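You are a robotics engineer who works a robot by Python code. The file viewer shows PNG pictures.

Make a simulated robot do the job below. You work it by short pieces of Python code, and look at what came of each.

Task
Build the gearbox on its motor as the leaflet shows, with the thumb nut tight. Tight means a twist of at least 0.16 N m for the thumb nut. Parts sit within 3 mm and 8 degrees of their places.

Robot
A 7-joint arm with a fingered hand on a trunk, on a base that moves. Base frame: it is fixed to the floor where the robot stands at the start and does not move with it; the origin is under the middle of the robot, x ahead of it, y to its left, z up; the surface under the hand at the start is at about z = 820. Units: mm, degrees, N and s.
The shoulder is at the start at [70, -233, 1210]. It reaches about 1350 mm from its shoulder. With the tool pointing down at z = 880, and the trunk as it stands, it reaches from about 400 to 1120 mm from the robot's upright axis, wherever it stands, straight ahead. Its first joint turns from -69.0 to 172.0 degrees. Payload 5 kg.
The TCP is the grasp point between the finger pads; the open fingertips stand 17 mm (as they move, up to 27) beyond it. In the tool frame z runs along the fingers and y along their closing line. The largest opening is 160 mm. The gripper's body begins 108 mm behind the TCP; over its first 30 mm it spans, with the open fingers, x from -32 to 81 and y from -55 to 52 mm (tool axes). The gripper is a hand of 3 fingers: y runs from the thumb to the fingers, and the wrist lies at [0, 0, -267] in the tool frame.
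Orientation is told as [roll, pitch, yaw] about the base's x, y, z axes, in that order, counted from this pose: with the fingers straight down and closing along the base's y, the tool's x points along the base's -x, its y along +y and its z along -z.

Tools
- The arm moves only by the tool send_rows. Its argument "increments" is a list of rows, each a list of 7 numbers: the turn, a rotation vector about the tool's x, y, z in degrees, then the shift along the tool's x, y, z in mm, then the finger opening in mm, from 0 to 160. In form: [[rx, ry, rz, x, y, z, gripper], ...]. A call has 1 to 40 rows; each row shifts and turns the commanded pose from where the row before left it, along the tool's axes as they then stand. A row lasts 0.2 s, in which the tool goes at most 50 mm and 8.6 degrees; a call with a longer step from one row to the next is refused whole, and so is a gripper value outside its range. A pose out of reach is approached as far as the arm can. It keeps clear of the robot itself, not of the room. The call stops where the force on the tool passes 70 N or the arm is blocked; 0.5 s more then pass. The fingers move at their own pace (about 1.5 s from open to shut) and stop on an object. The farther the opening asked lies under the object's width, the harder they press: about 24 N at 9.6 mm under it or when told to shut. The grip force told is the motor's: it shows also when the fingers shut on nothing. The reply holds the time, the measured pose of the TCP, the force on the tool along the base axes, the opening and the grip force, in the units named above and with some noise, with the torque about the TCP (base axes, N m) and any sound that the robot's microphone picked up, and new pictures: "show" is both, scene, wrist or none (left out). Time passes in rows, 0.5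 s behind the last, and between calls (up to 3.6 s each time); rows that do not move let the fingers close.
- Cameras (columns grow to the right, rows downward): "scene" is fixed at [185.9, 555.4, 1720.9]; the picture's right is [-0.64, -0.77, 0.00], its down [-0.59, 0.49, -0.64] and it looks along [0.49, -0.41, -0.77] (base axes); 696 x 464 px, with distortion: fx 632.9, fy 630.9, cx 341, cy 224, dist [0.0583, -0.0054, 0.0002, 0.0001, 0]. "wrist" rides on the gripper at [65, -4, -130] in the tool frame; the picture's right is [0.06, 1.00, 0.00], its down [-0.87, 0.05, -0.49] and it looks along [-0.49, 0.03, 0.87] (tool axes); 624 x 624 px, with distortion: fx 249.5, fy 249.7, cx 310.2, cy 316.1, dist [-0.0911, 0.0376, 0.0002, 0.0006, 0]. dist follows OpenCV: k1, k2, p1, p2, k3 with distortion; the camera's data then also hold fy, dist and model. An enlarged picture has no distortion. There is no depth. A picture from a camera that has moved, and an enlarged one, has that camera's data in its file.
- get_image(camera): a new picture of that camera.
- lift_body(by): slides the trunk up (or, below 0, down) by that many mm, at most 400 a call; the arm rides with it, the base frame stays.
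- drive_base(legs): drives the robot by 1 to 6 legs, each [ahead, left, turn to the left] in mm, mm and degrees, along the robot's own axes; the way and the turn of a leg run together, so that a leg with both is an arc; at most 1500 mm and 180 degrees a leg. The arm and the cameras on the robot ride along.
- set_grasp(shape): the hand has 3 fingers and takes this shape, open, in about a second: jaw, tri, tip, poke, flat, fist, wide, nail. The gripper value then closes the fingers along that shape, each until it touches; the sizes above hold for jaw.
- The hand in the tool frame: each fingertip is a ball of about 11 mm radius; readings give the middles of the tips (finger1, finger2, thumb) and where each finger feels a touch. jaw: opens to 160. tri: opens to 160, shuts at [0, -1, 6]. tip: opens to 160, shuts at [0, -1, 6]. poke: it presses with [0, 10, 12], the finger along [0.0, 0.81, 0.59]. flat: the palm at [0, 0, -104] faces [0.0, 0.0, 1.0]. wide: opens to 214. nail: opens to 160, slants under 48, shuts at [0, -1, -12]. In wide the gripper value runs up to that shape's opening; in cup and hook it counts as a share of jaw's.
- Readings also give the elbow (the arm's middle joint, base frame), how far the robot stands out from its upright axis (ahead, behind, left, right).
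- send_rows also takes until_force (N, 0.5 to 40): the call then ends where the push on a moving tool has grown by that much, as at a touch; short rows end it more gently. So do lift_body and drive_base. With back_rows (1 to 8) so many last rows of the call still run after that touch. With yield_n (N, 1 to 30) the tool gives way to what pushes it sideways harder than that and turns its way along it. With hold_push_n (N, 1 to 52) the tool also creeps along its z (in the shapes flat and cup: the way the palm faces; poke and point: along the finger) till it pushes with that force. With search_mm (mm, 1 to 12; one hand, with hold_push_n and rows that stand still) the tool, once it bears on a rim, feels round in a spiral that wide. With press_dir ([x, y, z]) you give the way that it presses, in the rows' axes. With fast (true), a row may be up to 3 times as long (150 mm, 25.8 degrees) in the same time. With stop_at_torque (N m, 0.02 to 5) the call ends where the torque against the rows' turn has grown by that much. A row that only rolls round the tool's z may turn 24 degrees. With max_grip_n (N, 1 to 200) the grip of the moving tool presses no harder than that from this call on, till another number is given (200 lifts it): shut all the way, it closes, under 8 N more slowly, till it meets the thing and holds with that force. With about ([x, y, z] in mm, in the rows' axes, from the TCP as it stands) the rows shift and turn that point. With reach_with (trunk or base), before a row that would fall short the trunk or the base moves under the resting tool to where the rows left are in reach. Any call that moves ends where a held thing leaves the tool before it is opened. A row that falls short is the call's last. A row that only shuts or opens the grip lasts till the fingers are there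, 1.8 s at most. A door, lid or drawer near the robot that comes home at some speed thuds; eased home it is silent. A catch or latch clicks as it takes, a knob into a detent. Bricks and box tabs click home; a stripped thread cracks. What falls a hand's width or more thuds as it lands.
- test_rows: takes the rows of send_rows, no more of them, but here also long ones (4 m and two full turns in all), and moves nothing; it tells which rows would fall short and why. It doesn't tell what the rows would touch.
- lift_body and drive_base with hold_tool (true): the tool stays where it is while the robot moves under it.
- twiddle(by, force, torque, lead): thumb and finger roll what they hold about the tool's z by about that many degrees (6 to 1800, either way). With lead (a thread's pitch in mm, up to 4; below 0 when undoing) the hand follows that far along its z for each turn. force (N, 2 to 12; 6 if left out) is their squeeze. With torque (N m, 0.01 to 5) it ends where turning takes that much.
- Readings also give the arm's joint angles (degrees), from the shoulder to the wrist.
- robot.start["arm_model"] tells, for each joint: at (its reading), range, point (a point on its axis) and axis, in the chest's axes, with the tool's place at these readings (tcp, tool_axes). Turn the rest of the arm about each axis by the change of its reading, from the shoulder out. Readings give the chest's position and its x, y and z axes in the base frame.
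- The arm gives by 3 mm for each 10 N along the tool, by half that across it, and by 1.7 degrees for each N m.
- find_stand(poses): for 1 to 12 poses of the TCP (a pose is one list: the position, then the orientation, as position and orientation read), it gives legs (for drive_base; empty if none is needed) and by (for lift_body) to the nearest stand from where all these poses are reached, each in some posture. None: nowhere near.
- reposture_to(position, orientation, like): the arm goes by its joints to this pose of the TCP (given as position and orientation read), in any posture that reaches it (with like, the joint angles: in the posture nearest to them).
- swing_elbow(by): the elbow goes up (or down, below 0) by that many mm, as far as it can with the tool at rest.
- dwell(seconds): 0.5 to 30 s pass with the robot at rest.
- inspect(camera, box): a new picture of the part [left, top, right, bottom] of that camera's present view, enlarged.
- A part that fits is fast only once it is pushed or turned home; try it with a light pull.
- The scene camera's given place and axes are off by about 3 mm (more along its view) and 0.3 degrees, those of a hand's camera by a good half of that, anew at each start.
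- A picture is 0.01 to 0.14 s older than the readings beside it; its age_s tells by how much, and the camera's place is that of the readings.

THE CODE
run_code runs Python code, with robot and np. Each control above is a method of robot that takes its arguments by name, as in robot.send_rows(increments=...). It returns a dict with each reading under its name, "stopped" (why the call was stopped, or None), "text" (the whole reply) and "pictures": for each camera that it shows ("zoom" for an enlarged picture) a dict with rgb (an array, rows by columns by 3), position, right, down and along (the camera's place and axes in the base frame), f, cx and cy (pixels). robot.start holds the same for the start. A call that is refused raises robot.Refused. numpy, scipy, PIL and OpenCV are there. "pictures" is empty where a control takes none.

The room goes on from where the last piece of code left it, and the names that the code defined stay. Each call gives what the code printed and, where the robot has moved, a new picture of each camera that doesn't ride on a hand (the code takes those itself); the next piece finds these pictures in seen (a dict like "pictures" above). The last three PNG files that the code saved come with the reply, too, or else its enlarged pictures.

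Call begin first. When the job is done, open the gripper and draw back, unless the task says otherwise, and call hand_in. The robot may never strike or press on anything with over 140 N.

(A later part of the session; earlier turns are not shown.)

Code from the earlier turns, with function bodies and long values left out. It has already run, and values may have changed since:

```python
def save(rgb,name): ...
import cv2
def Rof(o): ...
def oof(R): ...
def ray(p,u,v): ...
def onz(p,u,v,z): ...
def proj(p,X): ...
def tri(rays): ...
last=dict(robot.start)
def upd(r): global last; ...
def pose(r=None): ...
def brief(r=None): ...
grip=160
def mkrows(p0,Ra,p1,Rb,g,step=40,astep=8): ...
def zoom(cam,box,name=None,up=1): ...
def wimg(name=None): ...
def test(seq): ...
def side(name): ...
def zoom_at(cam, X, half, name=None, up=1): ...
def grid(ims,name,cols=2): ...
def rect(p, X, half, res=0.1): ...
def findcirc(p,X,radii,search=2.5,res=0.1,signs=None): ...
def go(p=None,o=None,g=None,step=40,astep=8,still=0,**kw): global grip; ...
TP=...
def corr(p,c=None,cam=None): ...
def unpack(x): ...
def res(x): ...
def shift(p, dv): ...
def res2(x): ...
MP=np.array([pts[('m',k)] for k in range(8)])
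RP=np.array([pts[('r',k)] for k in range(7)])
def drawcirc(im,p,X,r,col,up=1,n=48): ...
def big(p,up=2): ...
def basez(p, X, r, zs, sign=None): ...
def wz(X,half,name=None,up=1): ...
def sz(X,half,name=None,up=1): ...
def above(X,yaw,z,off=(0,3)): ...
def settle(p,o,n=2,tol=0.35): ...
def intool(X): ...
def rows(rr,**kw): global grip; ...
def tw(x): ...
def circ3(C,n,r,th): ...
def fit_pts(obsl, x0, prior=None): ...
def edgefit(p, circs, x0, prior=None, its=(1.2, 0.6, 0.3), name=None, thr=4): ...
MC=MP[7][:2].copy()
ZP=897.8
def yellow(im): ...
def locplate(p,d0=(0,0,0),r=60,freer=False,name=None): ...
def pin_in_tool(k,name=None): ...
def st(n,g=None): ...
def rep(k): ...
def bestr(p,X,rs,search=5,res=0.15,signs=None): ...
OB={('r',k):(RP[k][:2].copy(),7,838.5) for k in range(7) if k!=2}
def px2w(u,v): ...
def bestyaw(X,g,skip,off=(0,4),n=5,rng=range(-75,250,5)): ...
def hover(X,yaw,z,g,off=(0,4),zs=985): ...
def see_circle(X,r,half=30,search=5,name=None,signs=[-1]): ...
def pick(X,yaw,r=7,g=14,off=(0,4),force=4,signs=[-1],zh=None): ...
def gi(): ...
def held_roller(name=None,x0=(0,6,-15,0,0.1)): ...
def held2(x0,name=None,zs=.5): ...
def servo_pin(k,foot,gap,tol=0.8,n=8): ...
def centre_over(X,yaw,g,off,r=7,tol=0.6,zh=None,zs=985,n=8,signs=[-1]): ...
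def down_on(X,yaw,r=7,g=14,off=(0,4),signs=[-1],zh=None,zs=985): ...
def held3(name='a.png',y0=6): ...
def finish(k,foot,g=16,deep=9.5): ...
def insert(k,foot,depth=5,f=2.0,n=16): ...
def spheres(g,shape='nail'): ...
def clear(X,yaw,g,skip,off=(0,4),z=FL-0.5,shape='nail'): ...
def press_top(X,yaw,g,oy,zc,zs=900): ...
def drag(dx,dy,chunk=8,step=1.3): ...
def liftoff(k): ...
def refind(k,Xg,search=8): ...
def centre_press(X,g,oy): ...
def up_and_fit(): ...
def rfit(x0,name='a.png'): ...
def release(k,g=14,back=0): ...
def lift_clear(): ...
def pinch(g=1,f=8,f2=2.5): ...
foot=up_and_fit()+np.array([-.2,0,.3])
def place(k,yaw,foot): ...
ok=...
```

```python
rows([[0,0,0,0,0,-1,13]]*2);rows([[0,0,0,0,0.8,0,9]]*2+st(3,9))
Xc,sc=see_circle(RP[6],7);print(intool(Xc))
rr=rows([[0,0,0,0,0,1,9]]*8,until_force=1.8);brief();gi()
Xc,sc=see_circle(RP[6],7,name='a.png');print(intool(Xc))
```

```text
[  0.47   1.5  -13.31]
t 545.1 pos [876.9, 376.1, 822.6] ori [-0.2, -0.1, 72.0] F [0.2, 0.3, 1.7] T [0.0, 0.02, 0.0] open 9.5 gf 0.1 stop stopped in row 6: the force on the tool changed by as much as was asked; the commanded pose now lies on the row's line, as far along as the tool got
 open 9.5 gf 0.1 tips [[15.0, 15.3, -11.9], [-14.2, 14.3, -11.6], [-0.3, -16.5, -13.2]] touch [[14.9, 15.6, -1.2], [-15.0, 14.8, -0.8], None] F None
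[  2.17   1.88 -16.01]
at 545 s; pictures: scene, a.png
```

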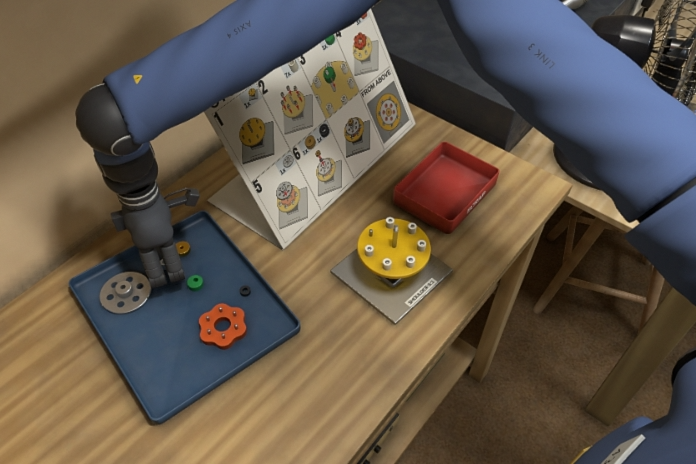

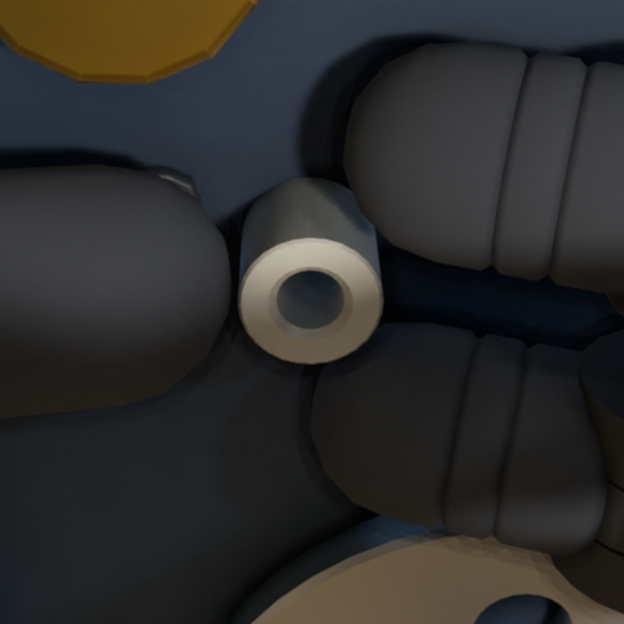

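```python
rows([[0,0,0,0.8,-0.3,0,9]]*2+st(2));Xc,sc=see_circle(RP[6],7);print(intool(Xc),last.get('touch'))
pinch()
```

```text
[ -0.94   3.31 -15.81] [[14.7, 15.6, -2.3], [-14.7, 14.6, -1.0], None]
 open 0.0 gf 5.2 tips [[14.8, 8.0, -12.9], [-15.0, 9.5, -13.0], [0.8, -10.0, -14.9]] touch [[6.0, 8.3, -13.0], [-8.1, 8.7, -13.1], [-1.5, 0.2, -14.4]] F [0.04, 0.08, 0.89]
 open 0.0 gf 2.5 tips [[14.8, 8.1, -12.3], [-15.0, 9.5, -13.0], [-0.2, -10.6, -14.1]] touch [[5.6, 7.2, -12.3], [-8.3, 8.0, -12.9], [-0.6, -2.4, -10.5]] F [-0.27, 0.05, 0.03]
 open 0.0 gf 2.6 tips [[14.8, 8.1, -12.3], [-15.0, 9.5, -13.0], [-0.2, -10.6, -14.1]] touch [[6.2, 6.3, -11.9], [-8.0, 7.6, -13.1], [-1.1, -2.2, -10.8]] F [0.02, -0.19, 0.17]
 open 0.0 gf 2.5 tips [[14.8, 8.1, -12.3], [-15.0, 9.5, -13.0], [-0.2, -10.7, -13.9]] touch [[6.1, 7.1, -12.1], [-7.1, 8.4, -13.4], [-0.9, 0.1, -12.9]] F [0.18, -0.09, 0.14]
at 552 s; pictures: scene, b.png
```

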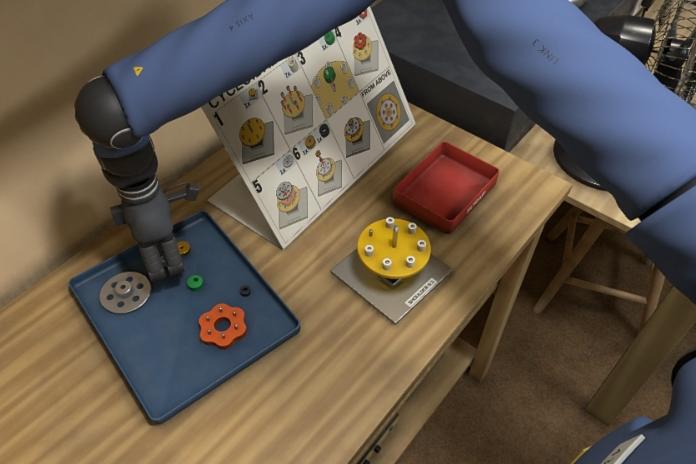

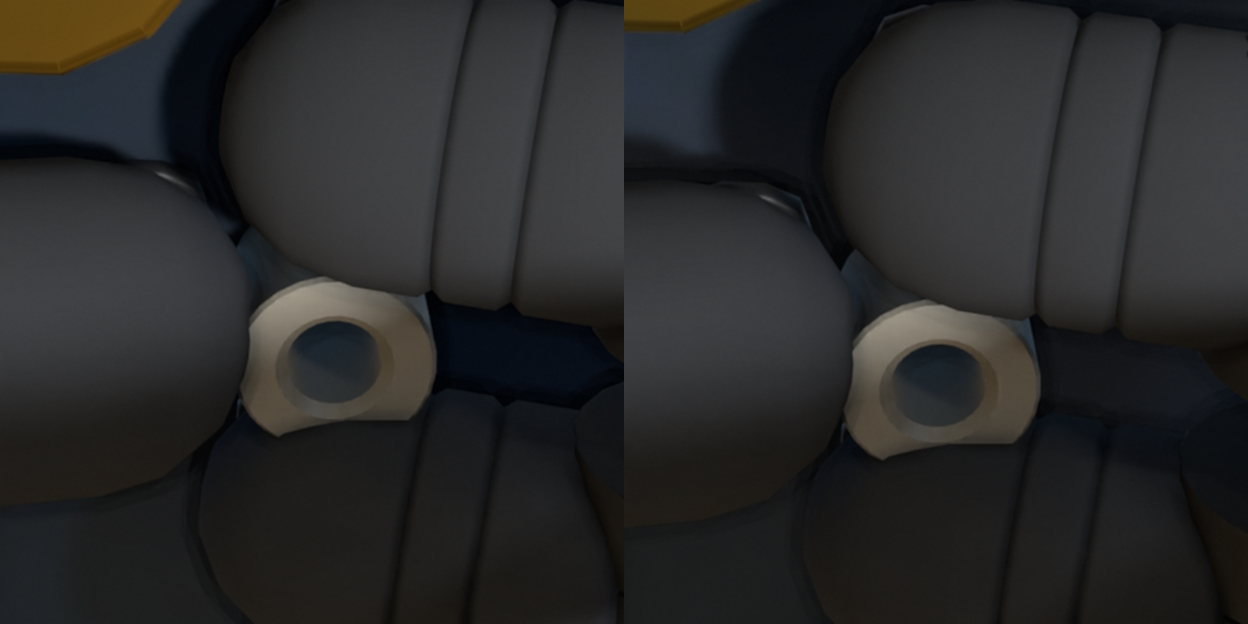

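```python
del OB[('r',6)]
foot=up_and_fit()+np.array([-.2,0,.3])
ok=place(3,-43.6,foot);print(ok)
```

```text
open 0.0 gf 2.4 tips [[14.8, 8.1, -12.3], [-15.1, 7.9, -12.3], [-0.2, -10.7, -13.9]] touch [[6.1, 6.8, -12.8], [-8.4, 8.4, -13.2], [-0.5, -0.1, -13.3]] F [-0.18, -0.46, 0.47]
 open 0.0 gf 2.2 tips [[14.8, 8.1, -12.3], [-15.1, 7.9, -12.3], [-0.2, -10.7, -13.9]] touch [[6.0, 7.3, -12.1], [-7.7, 8.3, -13.1], [-1.2, 0.1, -13.2]] F [-0.53, -0.2, -0.31]
   [ -1.81   5.92 -17.36   0.02   0.  ] 0.02
   [ -1.82   5.92 -17.34   0.02   0.  ] 0.021
   [ -1.79   5.91 -17.4    0.02   0.  ] 0.021
 held [ -1.79   5.91 -17.39   0.02   0.  ] 0.019 foot [-1.87  5.87 -3.39]
 open 0.0 gf 2.5 tips [[14.8, 8.1, -12.3], [-15.1, 7.9, -12.3], [-0.2, -10.7, -13.9]] touch [[7.0, 7.3, -12.1], [-8.1, 7.2, -13.0], [-1.3, 0.1, -13.4]] F [-0.26, 0.0, -0.55]
  e [-0.09  2.04 26.59] (118, 0.055)
  e [-0.03 -1.52 11.01] (113, 0.061)
  e [ 1.72  0.6  10.11] (112, 0.058)
  e [-0.35  0.11  7.6 ] (110, 0.058)
  e [-0.35  0.11  7.6 ] (110, 0.062)
  e [ 0.5  -1.4   3.56] (113, 0.062)
  e [-1.29  0.66  3.68] (117, 0.063)
  e [0.89 0.13 1.5 ] (117, 0.074)
  e [-0.53  0.5   2.59] (117, 0.071)
  e [-0.53  0.5   2.6 ] [0.08, -0.26, -0.32] False
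  e [ 1.32  1.57 -0.24] [0.15, -0.27, 0.29] False
  e [ 1.5  -0.82 -1.44] [0.03, -0.21, -0.05] False
  e [ 0.85 -0.86 -1.81] [0.21, -0.59, 0.13] False
  e [ 0.53 -0.88 -2.8 ] [0.7, -2.1, 0.4] True
  e [ 0.41 -0.9  -3.18] [3.2, -3.3, 0.3] True
  e [ 0.57  0.49 -5.61] [2.08, -2.63, 1.41] False
 open 0.0 gf 2.4 tips [[14.8, 8.1, -12.3], [-14.8, 7.9, -11.8], [-0.2, -10.7, -13.9]] touch [[5.1, 7.9, -12.6], [-9.9, 6.4, -8.7], [-1.8, 0.1, -11.4]] F [2.08, -2.63, 1.41]
True
at 574 s; pictures: scene, c.png, a.png
```

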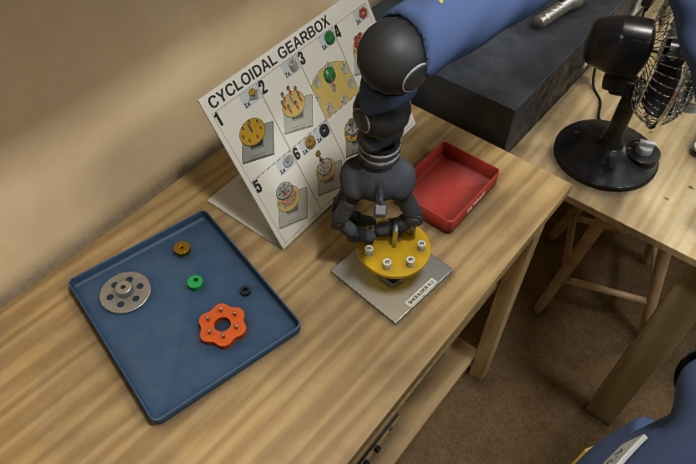

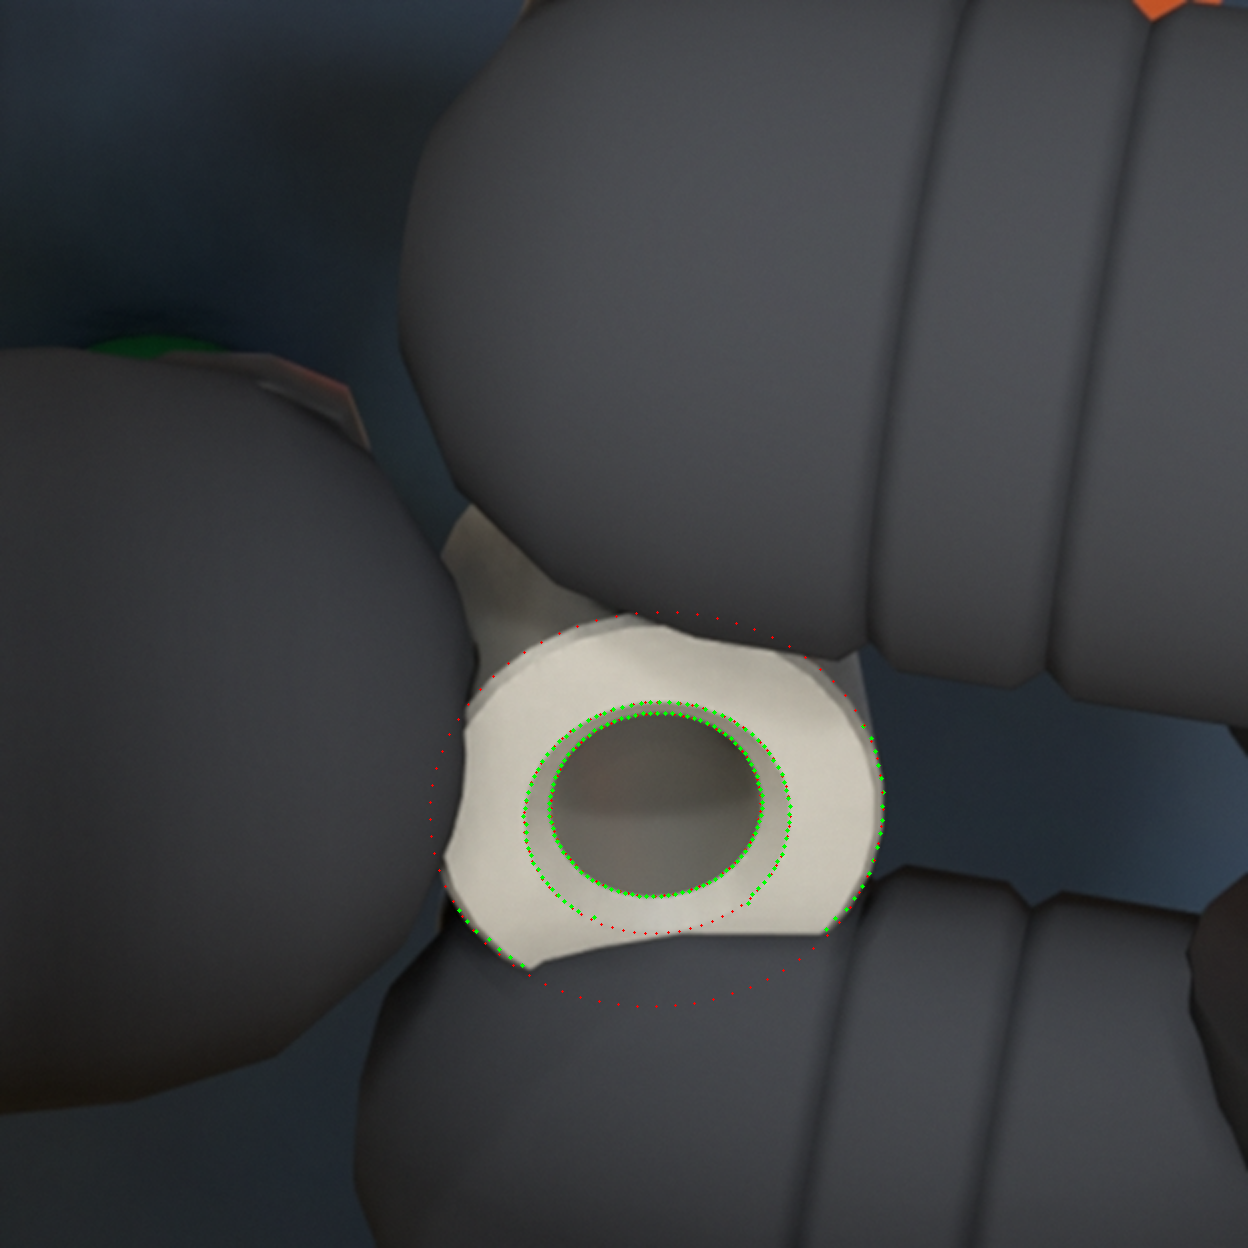

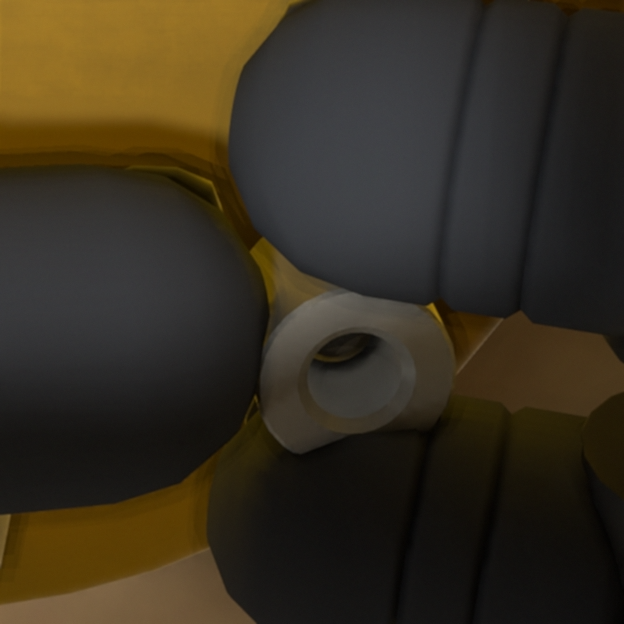

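```python
ok=finish(3,foot,g=14,deep=8)
if ok:
    go([615,83,1000],[0,0,0],g=48,still=3)
    wz(np.r_[MC,ZP],70,'a.png',1.5)
```

```text
in [-0.91  1.03 -7.75] [0.39, -0.01, 0.06] None
 open 15.1 gf 0.0 tips [[14.6, 18.3, -12.4], [-14.5, 18.5, -12.2], [-0.7, -19.2, -12.7]] touch None F [0.17, -0.16, 0.1]
t 580.0 pos [652.0, 94.9, 984.3] ori [0.0, -0.4, -43.3] F [0.8, 1.0, 0.1] T [0.01, 0.01, 0.01] open 15.1 gf 0.0 stop None
at 582 s; pictures: scene, b.png, a.png
```

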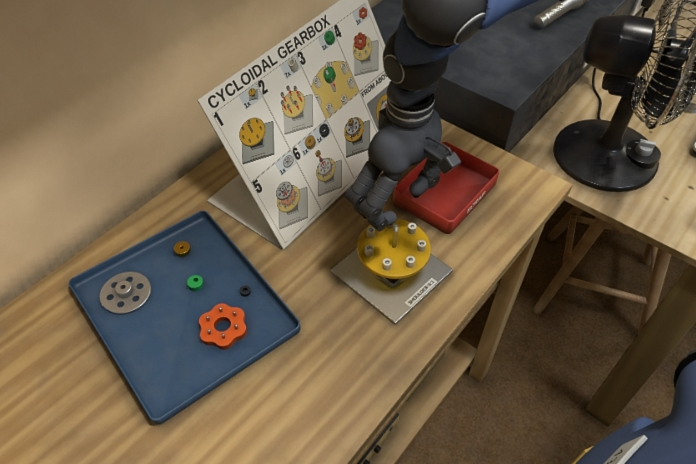

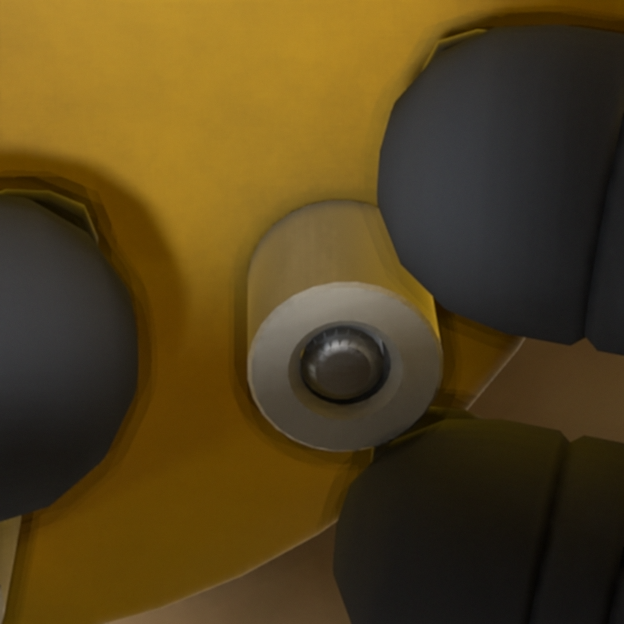

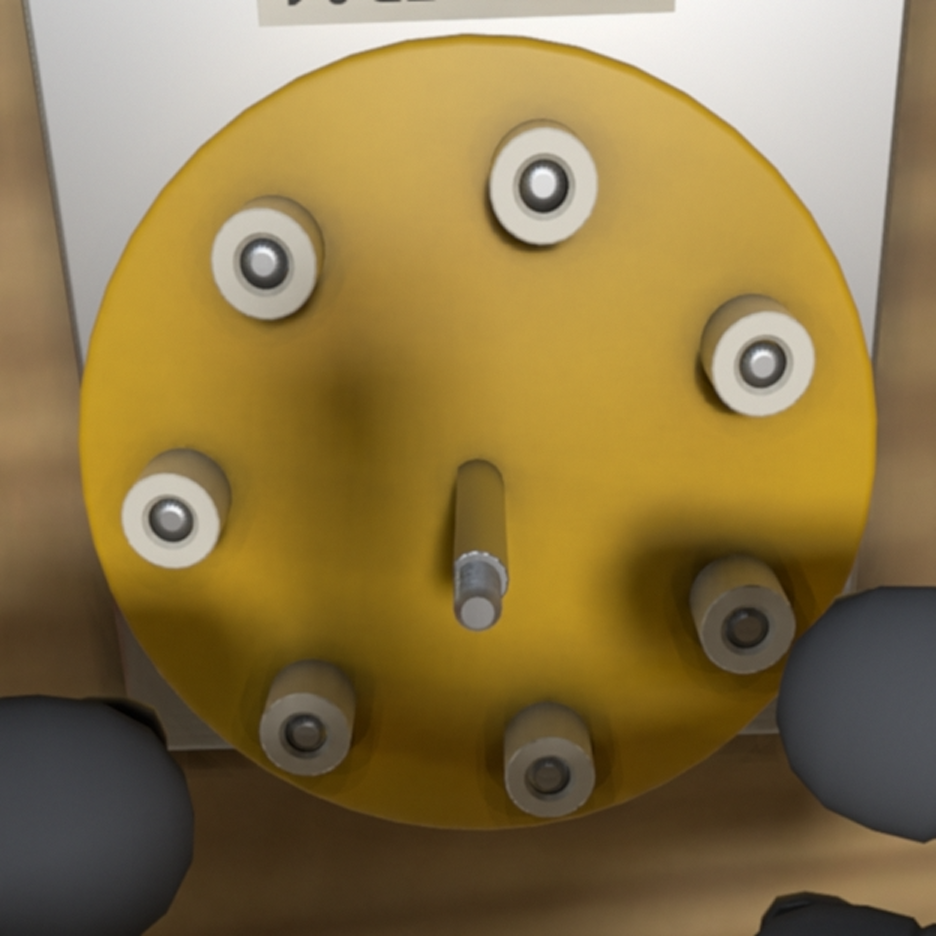

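```python
SH=[]
for yaw,off in [(90,(60,0)),(90,(5,0)),(0,(60,0))]:
    go(above(MP[7],yaw,975,off),[0,0,yaw],g=48,still=3)
    pp=wz(np.r_[MC,ZP],75);d=locplate(pp)[0]
    p=wz(np.r_[MC,935]+d,18);SH.append((p,d));print(d)
grid([p['rgb'] for p,d in SH],'a.png',3)
grid([rect(p,np.r_[MC,941.5]+d,7,.025) for p,d in SH],'b.png',3)
```

```text
[0.87 1.62 0.18]
[0.36 0.56 0.56]
[ 0.16  0.28 -0.46]
at 590 s; pictures: scene, a.png, b.png
```

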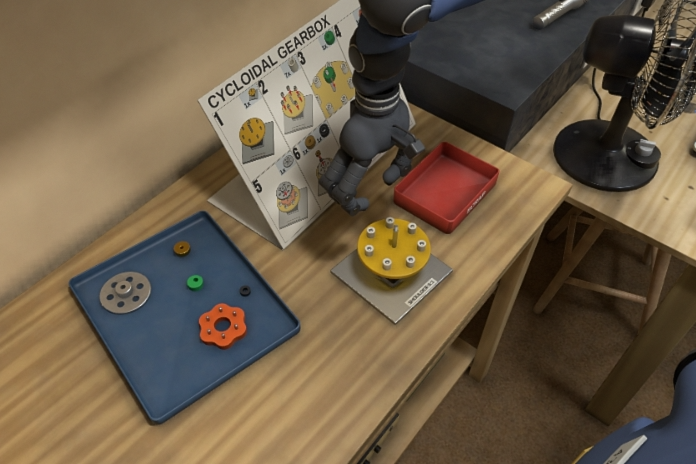

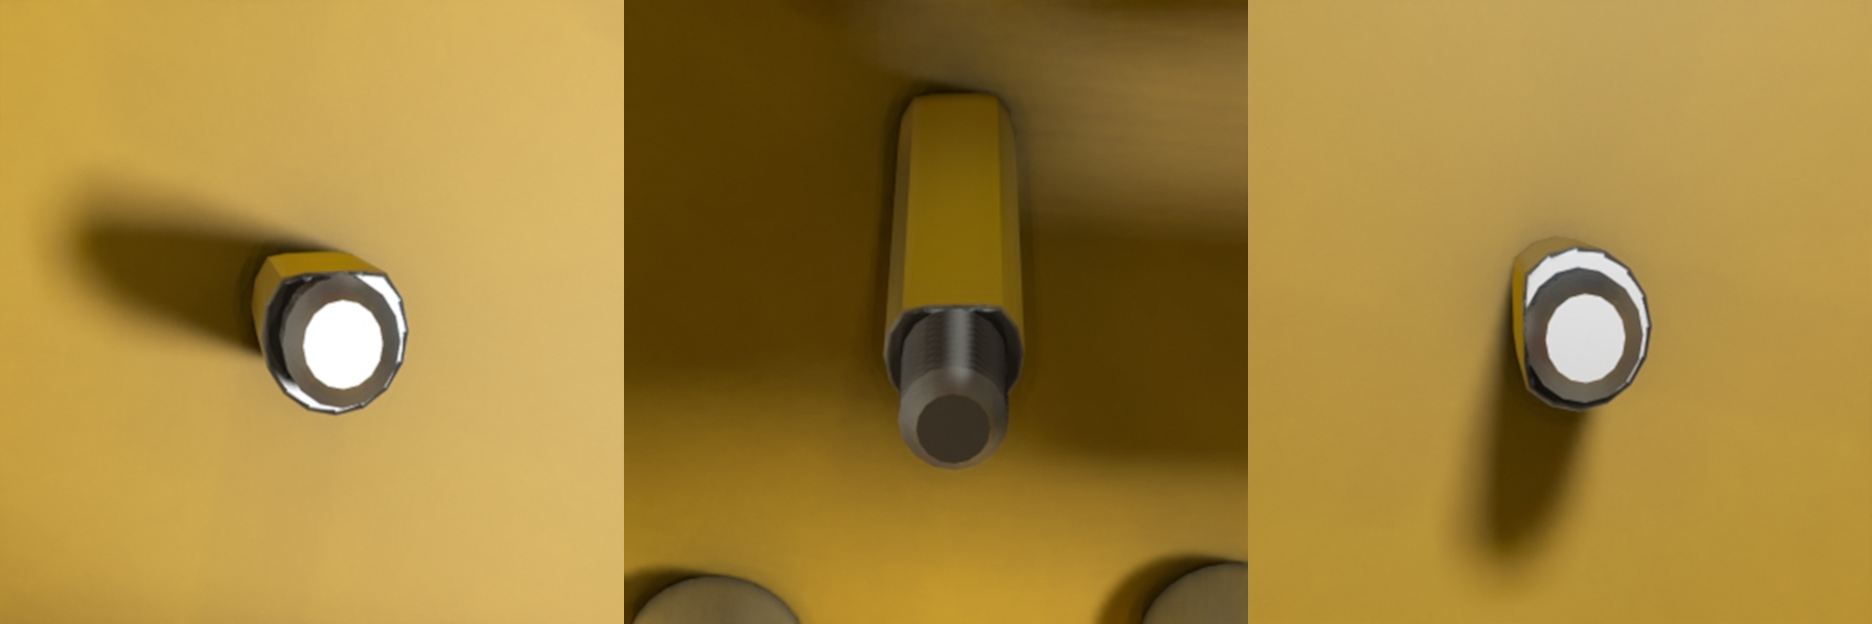

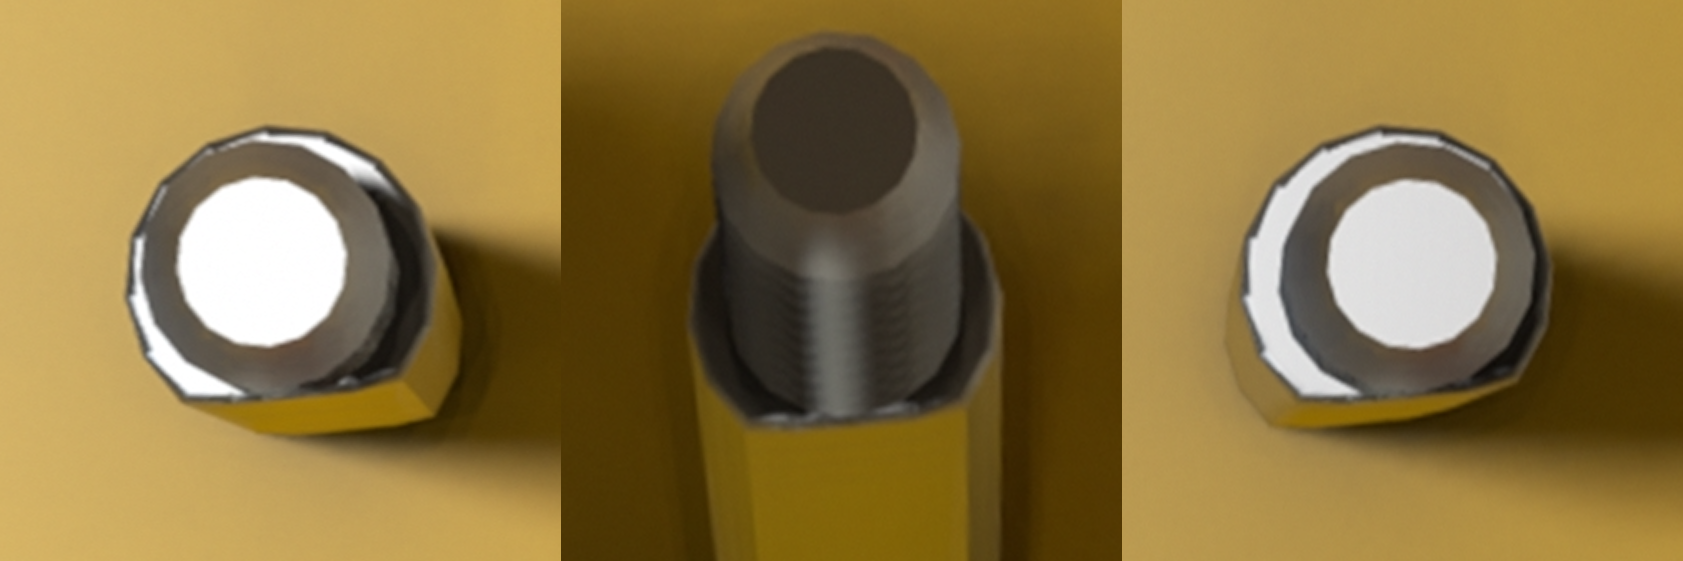

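```python
print(bestyaw(TP['cam'],30,['cam'],off=(0,2.3),n=10))
rows(st(1),max_grip_n=8)
hover(TP['cam'],0,880,30,(55,0))
p=wz(TP['cam'],20);Xc,sc=findcirc(p,TP['cam'],[13],search=4,res=.1);print(Xc,sc)
im=rect(p,Xc,15,.03).copy();cv2.circle(im,(500,500),2,(255,0,0),-1);save(im,'a.png');CAMV=(p,Xc)
```

```text
[(20, 24.2, ('dl', 5)), (180, 24.1, 'rim2'), (200, 23.4, 'rim2'), (15, 23.3, 'rim2'), (185, 23.3, 'rim2'), (195, 23.0, 'rim2'), (190, 22.9, 'rim2'), (205, 22.7, 'nut'), (175, 21.8, 'out'), (10, 21.3, 'out')]
[807.02 356.5  836.5 ] 4.3783161772622
at 595 s; pictures: scene, a.png
```

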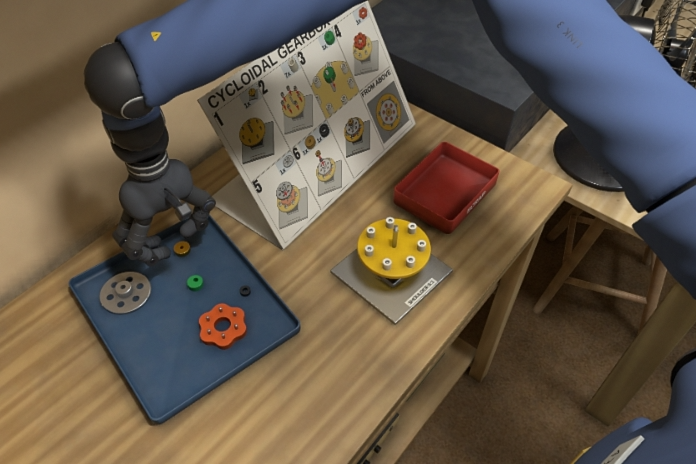

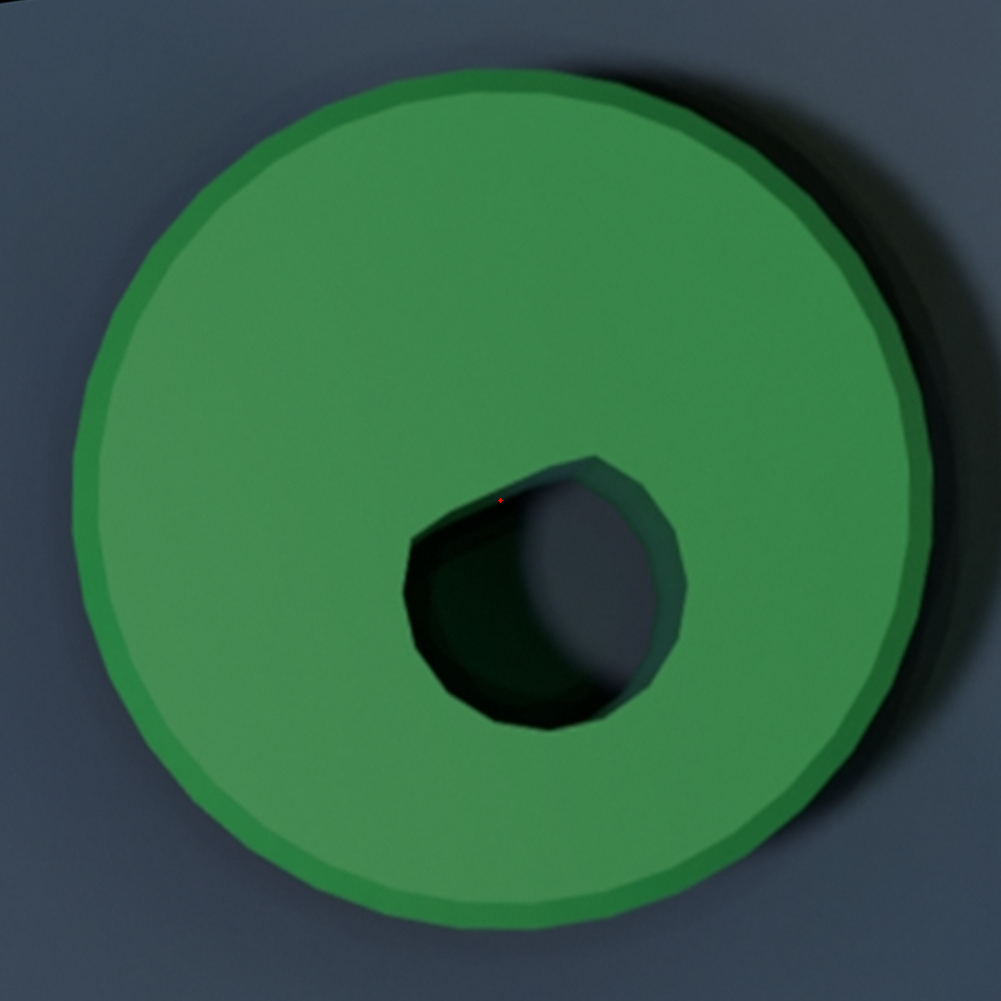

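```python
TP['cam']=np.array([807.4,355.9,836.3])
ok=down_on(TP['cam'],24.6,r=12.9,g=30,off=(-0.5,2.3),signs=None,zs=875);print(ok)
wz(TP['cam'],30,'a.png')
```

```text
seen [0.8  2.36 9.7 ] 3.6
 seen [-0.64  0.71  7.6 ] 3.7
 seen [0.78 0.48 8.9 ] 3.6
 seen [-1.89  2.01  9.2 ] 3.3
 seen [0.93 4.5  9.79] 3.6
 seen [-1.15  1.55 -6.2 ] 3.4
 touch [[15.7, 18.0, -0.7], [-15.3, 18.3, -1.3], [-0.1, -26.9, -0.8]] [809.0, 353.8, 822.4] True
 seen [  1.49   2.74 -13.9 ] 3.6
True
at 605 s; pictures: scene, a.png
```

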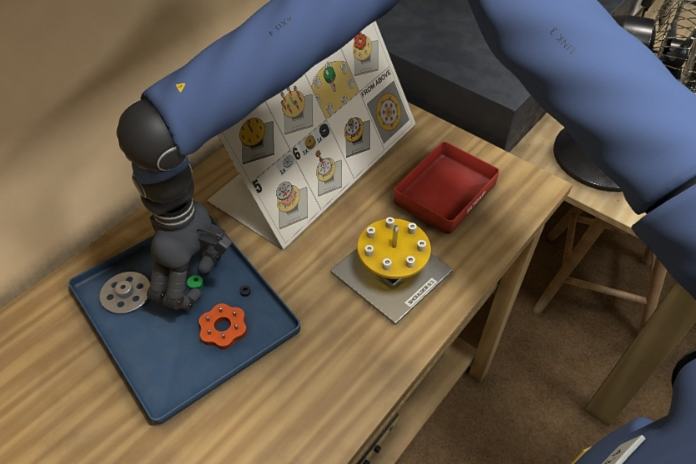

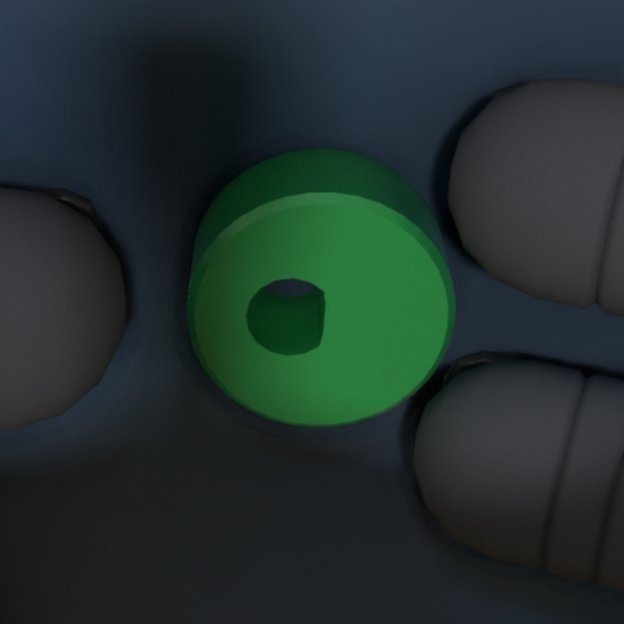

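```python
rows([[0,0,0,0.5,0,0,30]]*2+st(2));Xc,sc=see_circle(TP['cam'],12.9,signs=None);print(intool(Xc))
rows(st(8,10),max_grip_n=6);gi()
rows(st(5,10));gi();ims=[wz(tw([0,2,-10]),24)['rgb']]
rows([[0,0,0,0,0,-3,10]]*4+st(6));gi();ims.append(wz(tw([0,2,-10]),24)['rgb']);grid(ims,'b.png')
```

```text
[ -0.76   3.59 -12.61]
 open 18.8 gf 6.0 tips [[14.6, 16.8, -12.1], [-14.5, 21.5, -9.9], [-0.2, -23.8, -13.3]] touch [None, None, [0.0, -18.6, -5.0]] F [-0.1, -0.3, 0.45]
 open 17.2 gf 5.5 tips [[14.7, 17.1, -13.2], [-15.5, 19.8, -12.3], [1.0, -20.7, -13.8]] touch [[8.2, 10.8, -12.5], [-10.6, 12.7, -7.7], [-2.3, -10.0, -12.6]] F [-0.05, -0.36, 0.21]
 open 16.5 gf 6.0 tips [[14.7, 17.1, -13.2], [-14.4, 19.5, -12.5], [1.0, -20.7, -13.8]] touch [[7.9, 11.6, -11.6], [-10.1, 11.8, -10.0], [-1.7, -10.3, -12.8]] F [-0.01, 0.24, -0.12]
at 610 s; pictures: scene, b.png
```

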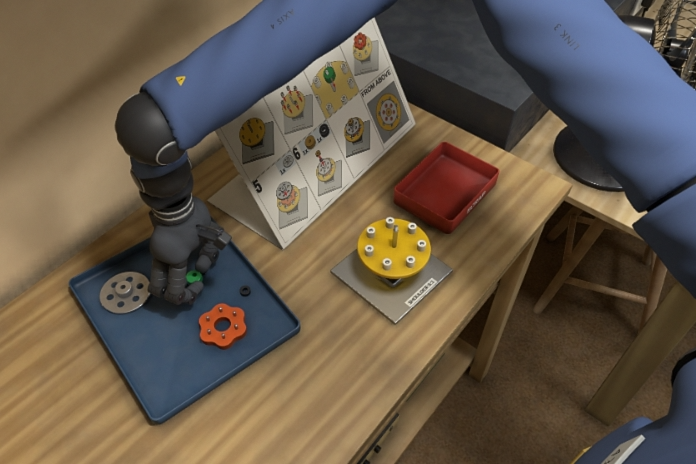

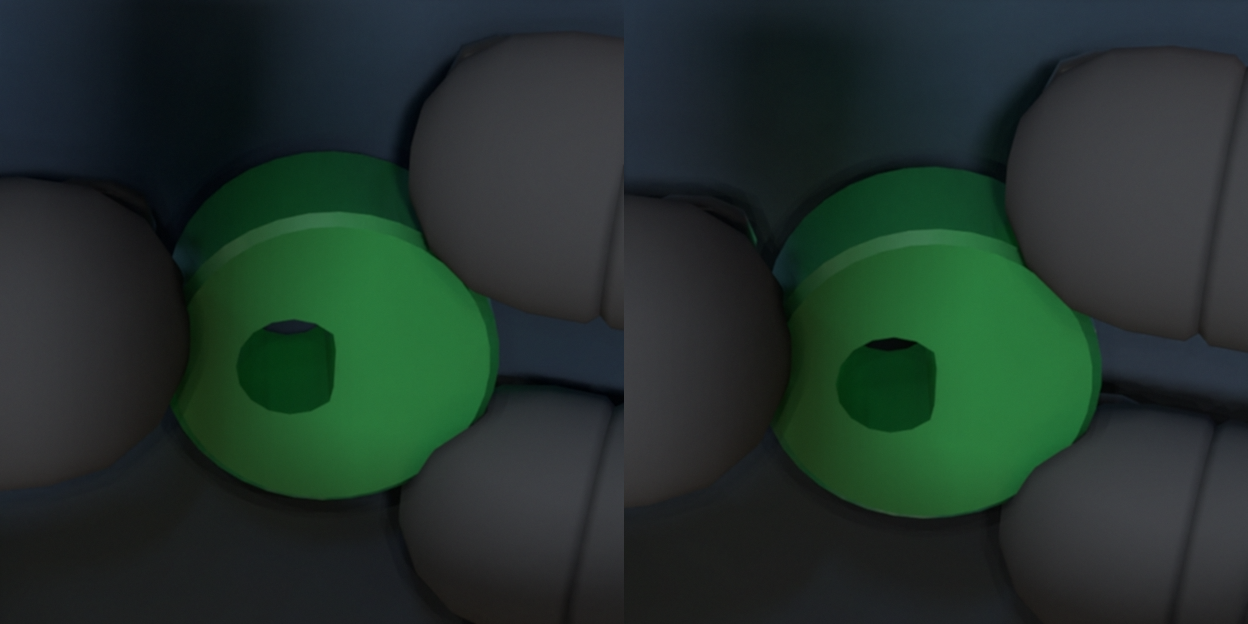

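```python
rows([[0,0,0,0,0,-10,10]]*4+[[0,0,0,0,0,-20,10]]*4+st(2));gi()
go([700,330,985],[0,0,60],step=25,still=2);gi()
def rect_tool(p,x,half,res):
    # view in the plane of the part's top, tool axes: columns = +y, rows = -x (as the camera shows it)
    P,R=p['tool'];n=np.array([x[3],x[4],-1.]);n/=np.linalg.norm(n)
    a=np.array([1.,0,0])-n*n[0];a/=np.linalg.norm(a);b=np.cross(a,n)
    m=int(round(half/res));g=np.arange(-m,m+1)*res;gy,gx=np.meshgrid(g,-g)
    Q=P+(x[:3]+np.outer(gx.ravel(),a)+np.outer(gy.ravel(),b))@R.T
    uv=proj(p,Q).astype(np.float32)
    return cv2.remap(np.asarray(p['rgb']),uv[:,0].reshape(gx.shape),uv[:,1].reshape(gx.shape),cv2.INTER_CUBIC)
CC=[(12.15,0,0,-55,25),(12.9,0.75,0,-55,25),(12.9,0.75,0,160,235),(12.9,.75,0,70,105),(12.9,11.3,0,-50,25)]
def camfit(x0,name='a.png',its=(1.0,.35,.25)):
    p=wz(tw([0,2,-10]),21);P,R=p['tool']
    x,e=edgefit(p,[c for c in CC if c[0]>12.5 and (c[3]>0 or c[1]>5)],x0,its=(2.,1.),thr=2,prior=lambda x:np.array([(x[2]-x0[2])/.3]))
    x,e=edgefit(p,CC,x,its=(.35,.25),thr=2,name=name);print(x,e,np.degrees(x[3:]));return p,x
p,xc=camfit([-1.5,2,-13.5,0,0])
im=rect_tool(p,xc,14,.03).copy();cv2.circle(im,(467,467),2,(255,0,0),-1);save(im,'b.png')
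```

```text
open 15.5 gf 6.9 tips [[15.3, 17.5, -11.5], [-14.4, 19.5, -12.5], [1.0, -20.7, -13.8]] touch [[8.7, 11.5, -12.0], [-9.8, 11.7, -10.0], [-2.0, -10.0, -13.4]] F [-0.41, -0.07, 0.3]
 open 15.8 gf 6.0 tips [[15.0, 16.5, -11.9], [-14.4, 19.5, -12.5], [1.0, -20.7, -13.8]] touch [[6.6, 11.1, -11.8], [-10.6, 12.6, -11.4], [-1.5, -9.9, -13.1]] F [-0.45, -0.48, -0.28]
[ -5.34   3.02 -11.07  -0.17   0.13] 0.0171970146454267 [-9.97  7.55]
at 614 s; pictures: scene, a.png, b.png
```

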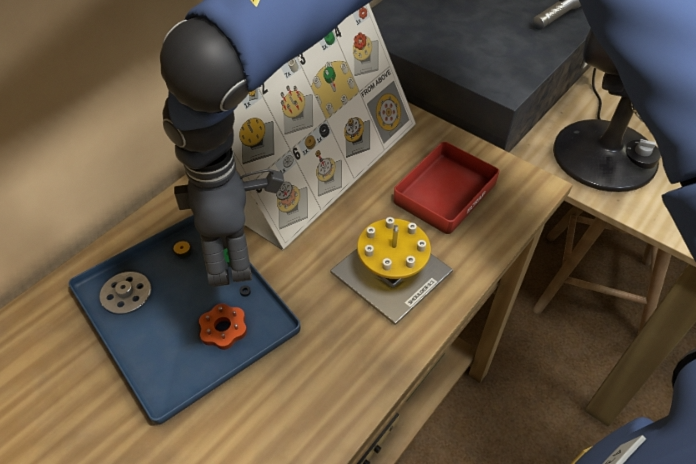

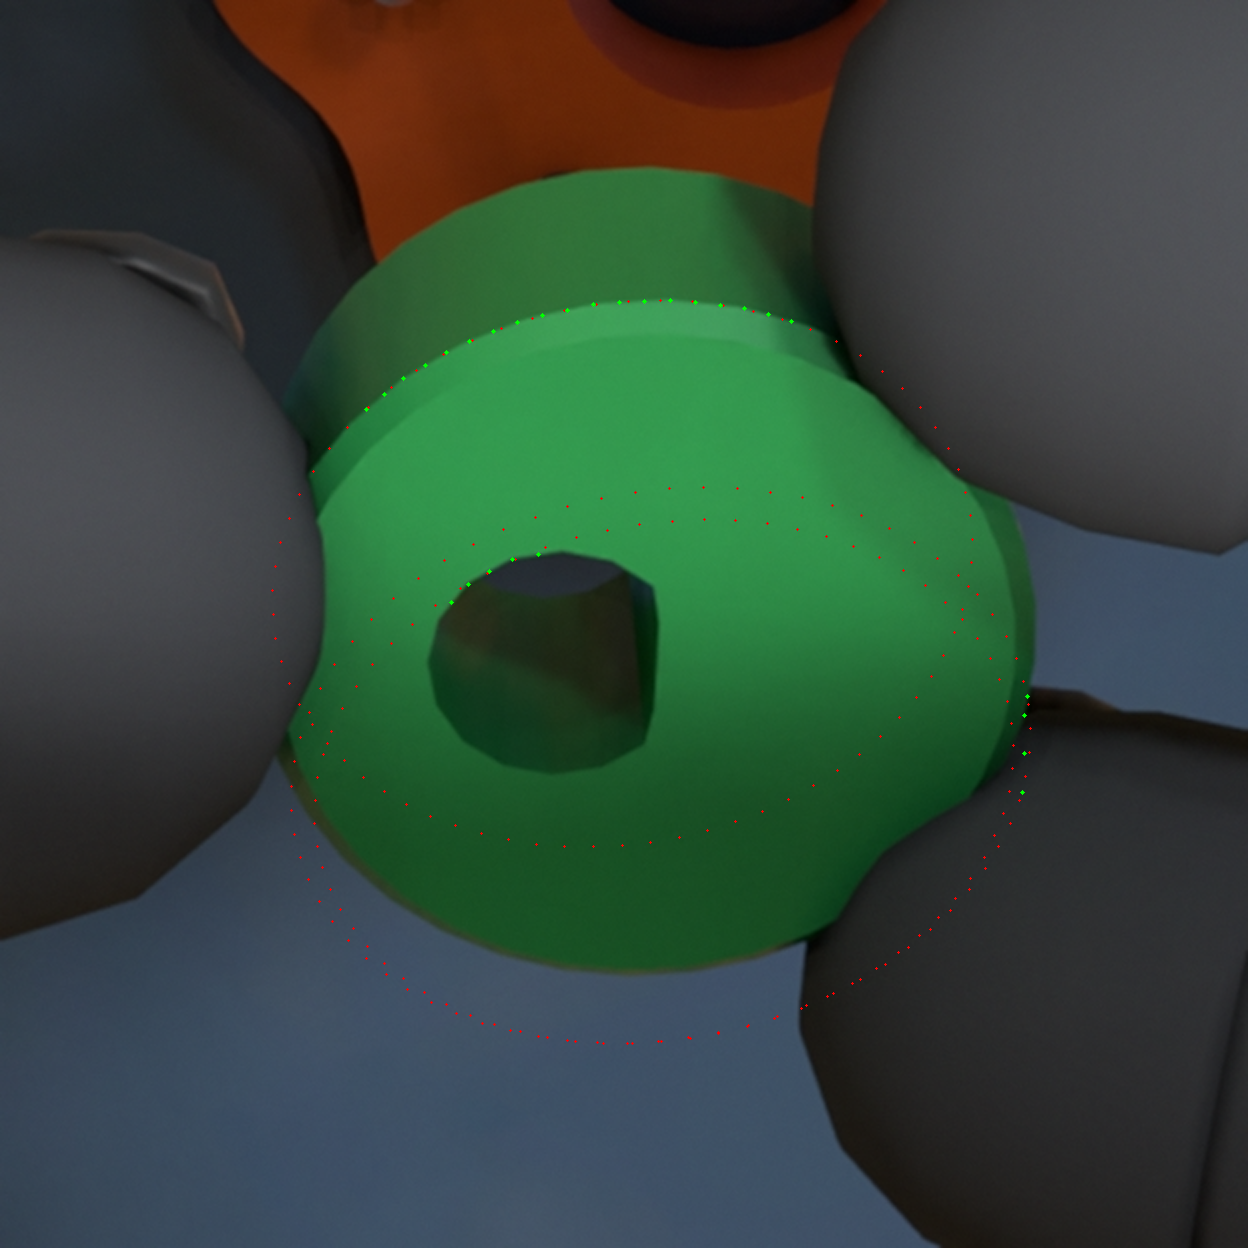

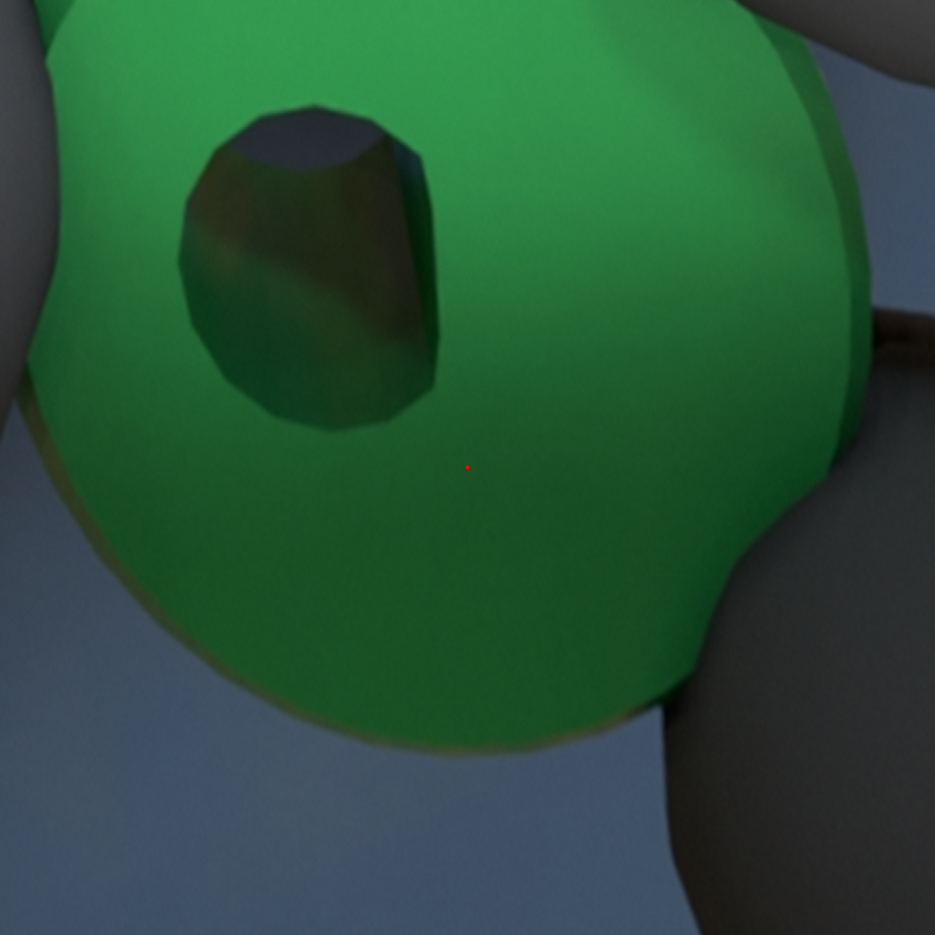

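```python
def camfit(x0,name='a.png'):
    p=wz(tw([0,2,-10]),21);P,R=p['tool']
    Xc,sc=findcirc(p,P+R@np.array([x0[0],x0[1],x0[2]+.75]),[12.9],search=3,res=.1);t=R.T@(Xc-P)
    x=np.array([t[0],t[1],x0[2],x0[3],x0[4]])
    x,e=edgefit(p,CC,x,its=(.9,.35,.25),thr=2,name=name,prior=lambda x:np.array([(x[2]-x0[2])/2]));print(x,round(e,3),np.degrees(x[3:]));return p,x
p,xc=camfit([0,1.5,-12.5,0,0])
upd(robot.dwell(seconds=3));gi()
p,xc=camfit(xc)
im=rect_tool(p,xc,14,.03).copy();cv2.circle(im,(467,467),2,(255,0,0),-1);save(im,'b.png')
```

```text
[  1.67   1.81 -14.24   0.     0.03] 0.024 [0.02 1.97]
 open 16.0 gf 5.9 tips [[15.1, 16.1, -12.0], [-14.4, 19.5, -12.5], [1.0, -20.7, -13.8]] touch [[8.0, 10.9, -10.4], [-11.2, 11.5, -11.5], [-2.1, -11.5, -12.6]] F [-0.03, 0.07, -0.1]
[  1.49   1.64 -14.74  -0.03   0.01] 0.026 [-1.91  0.81]
at 617 s; pictures: scene, a.png, b.png
```

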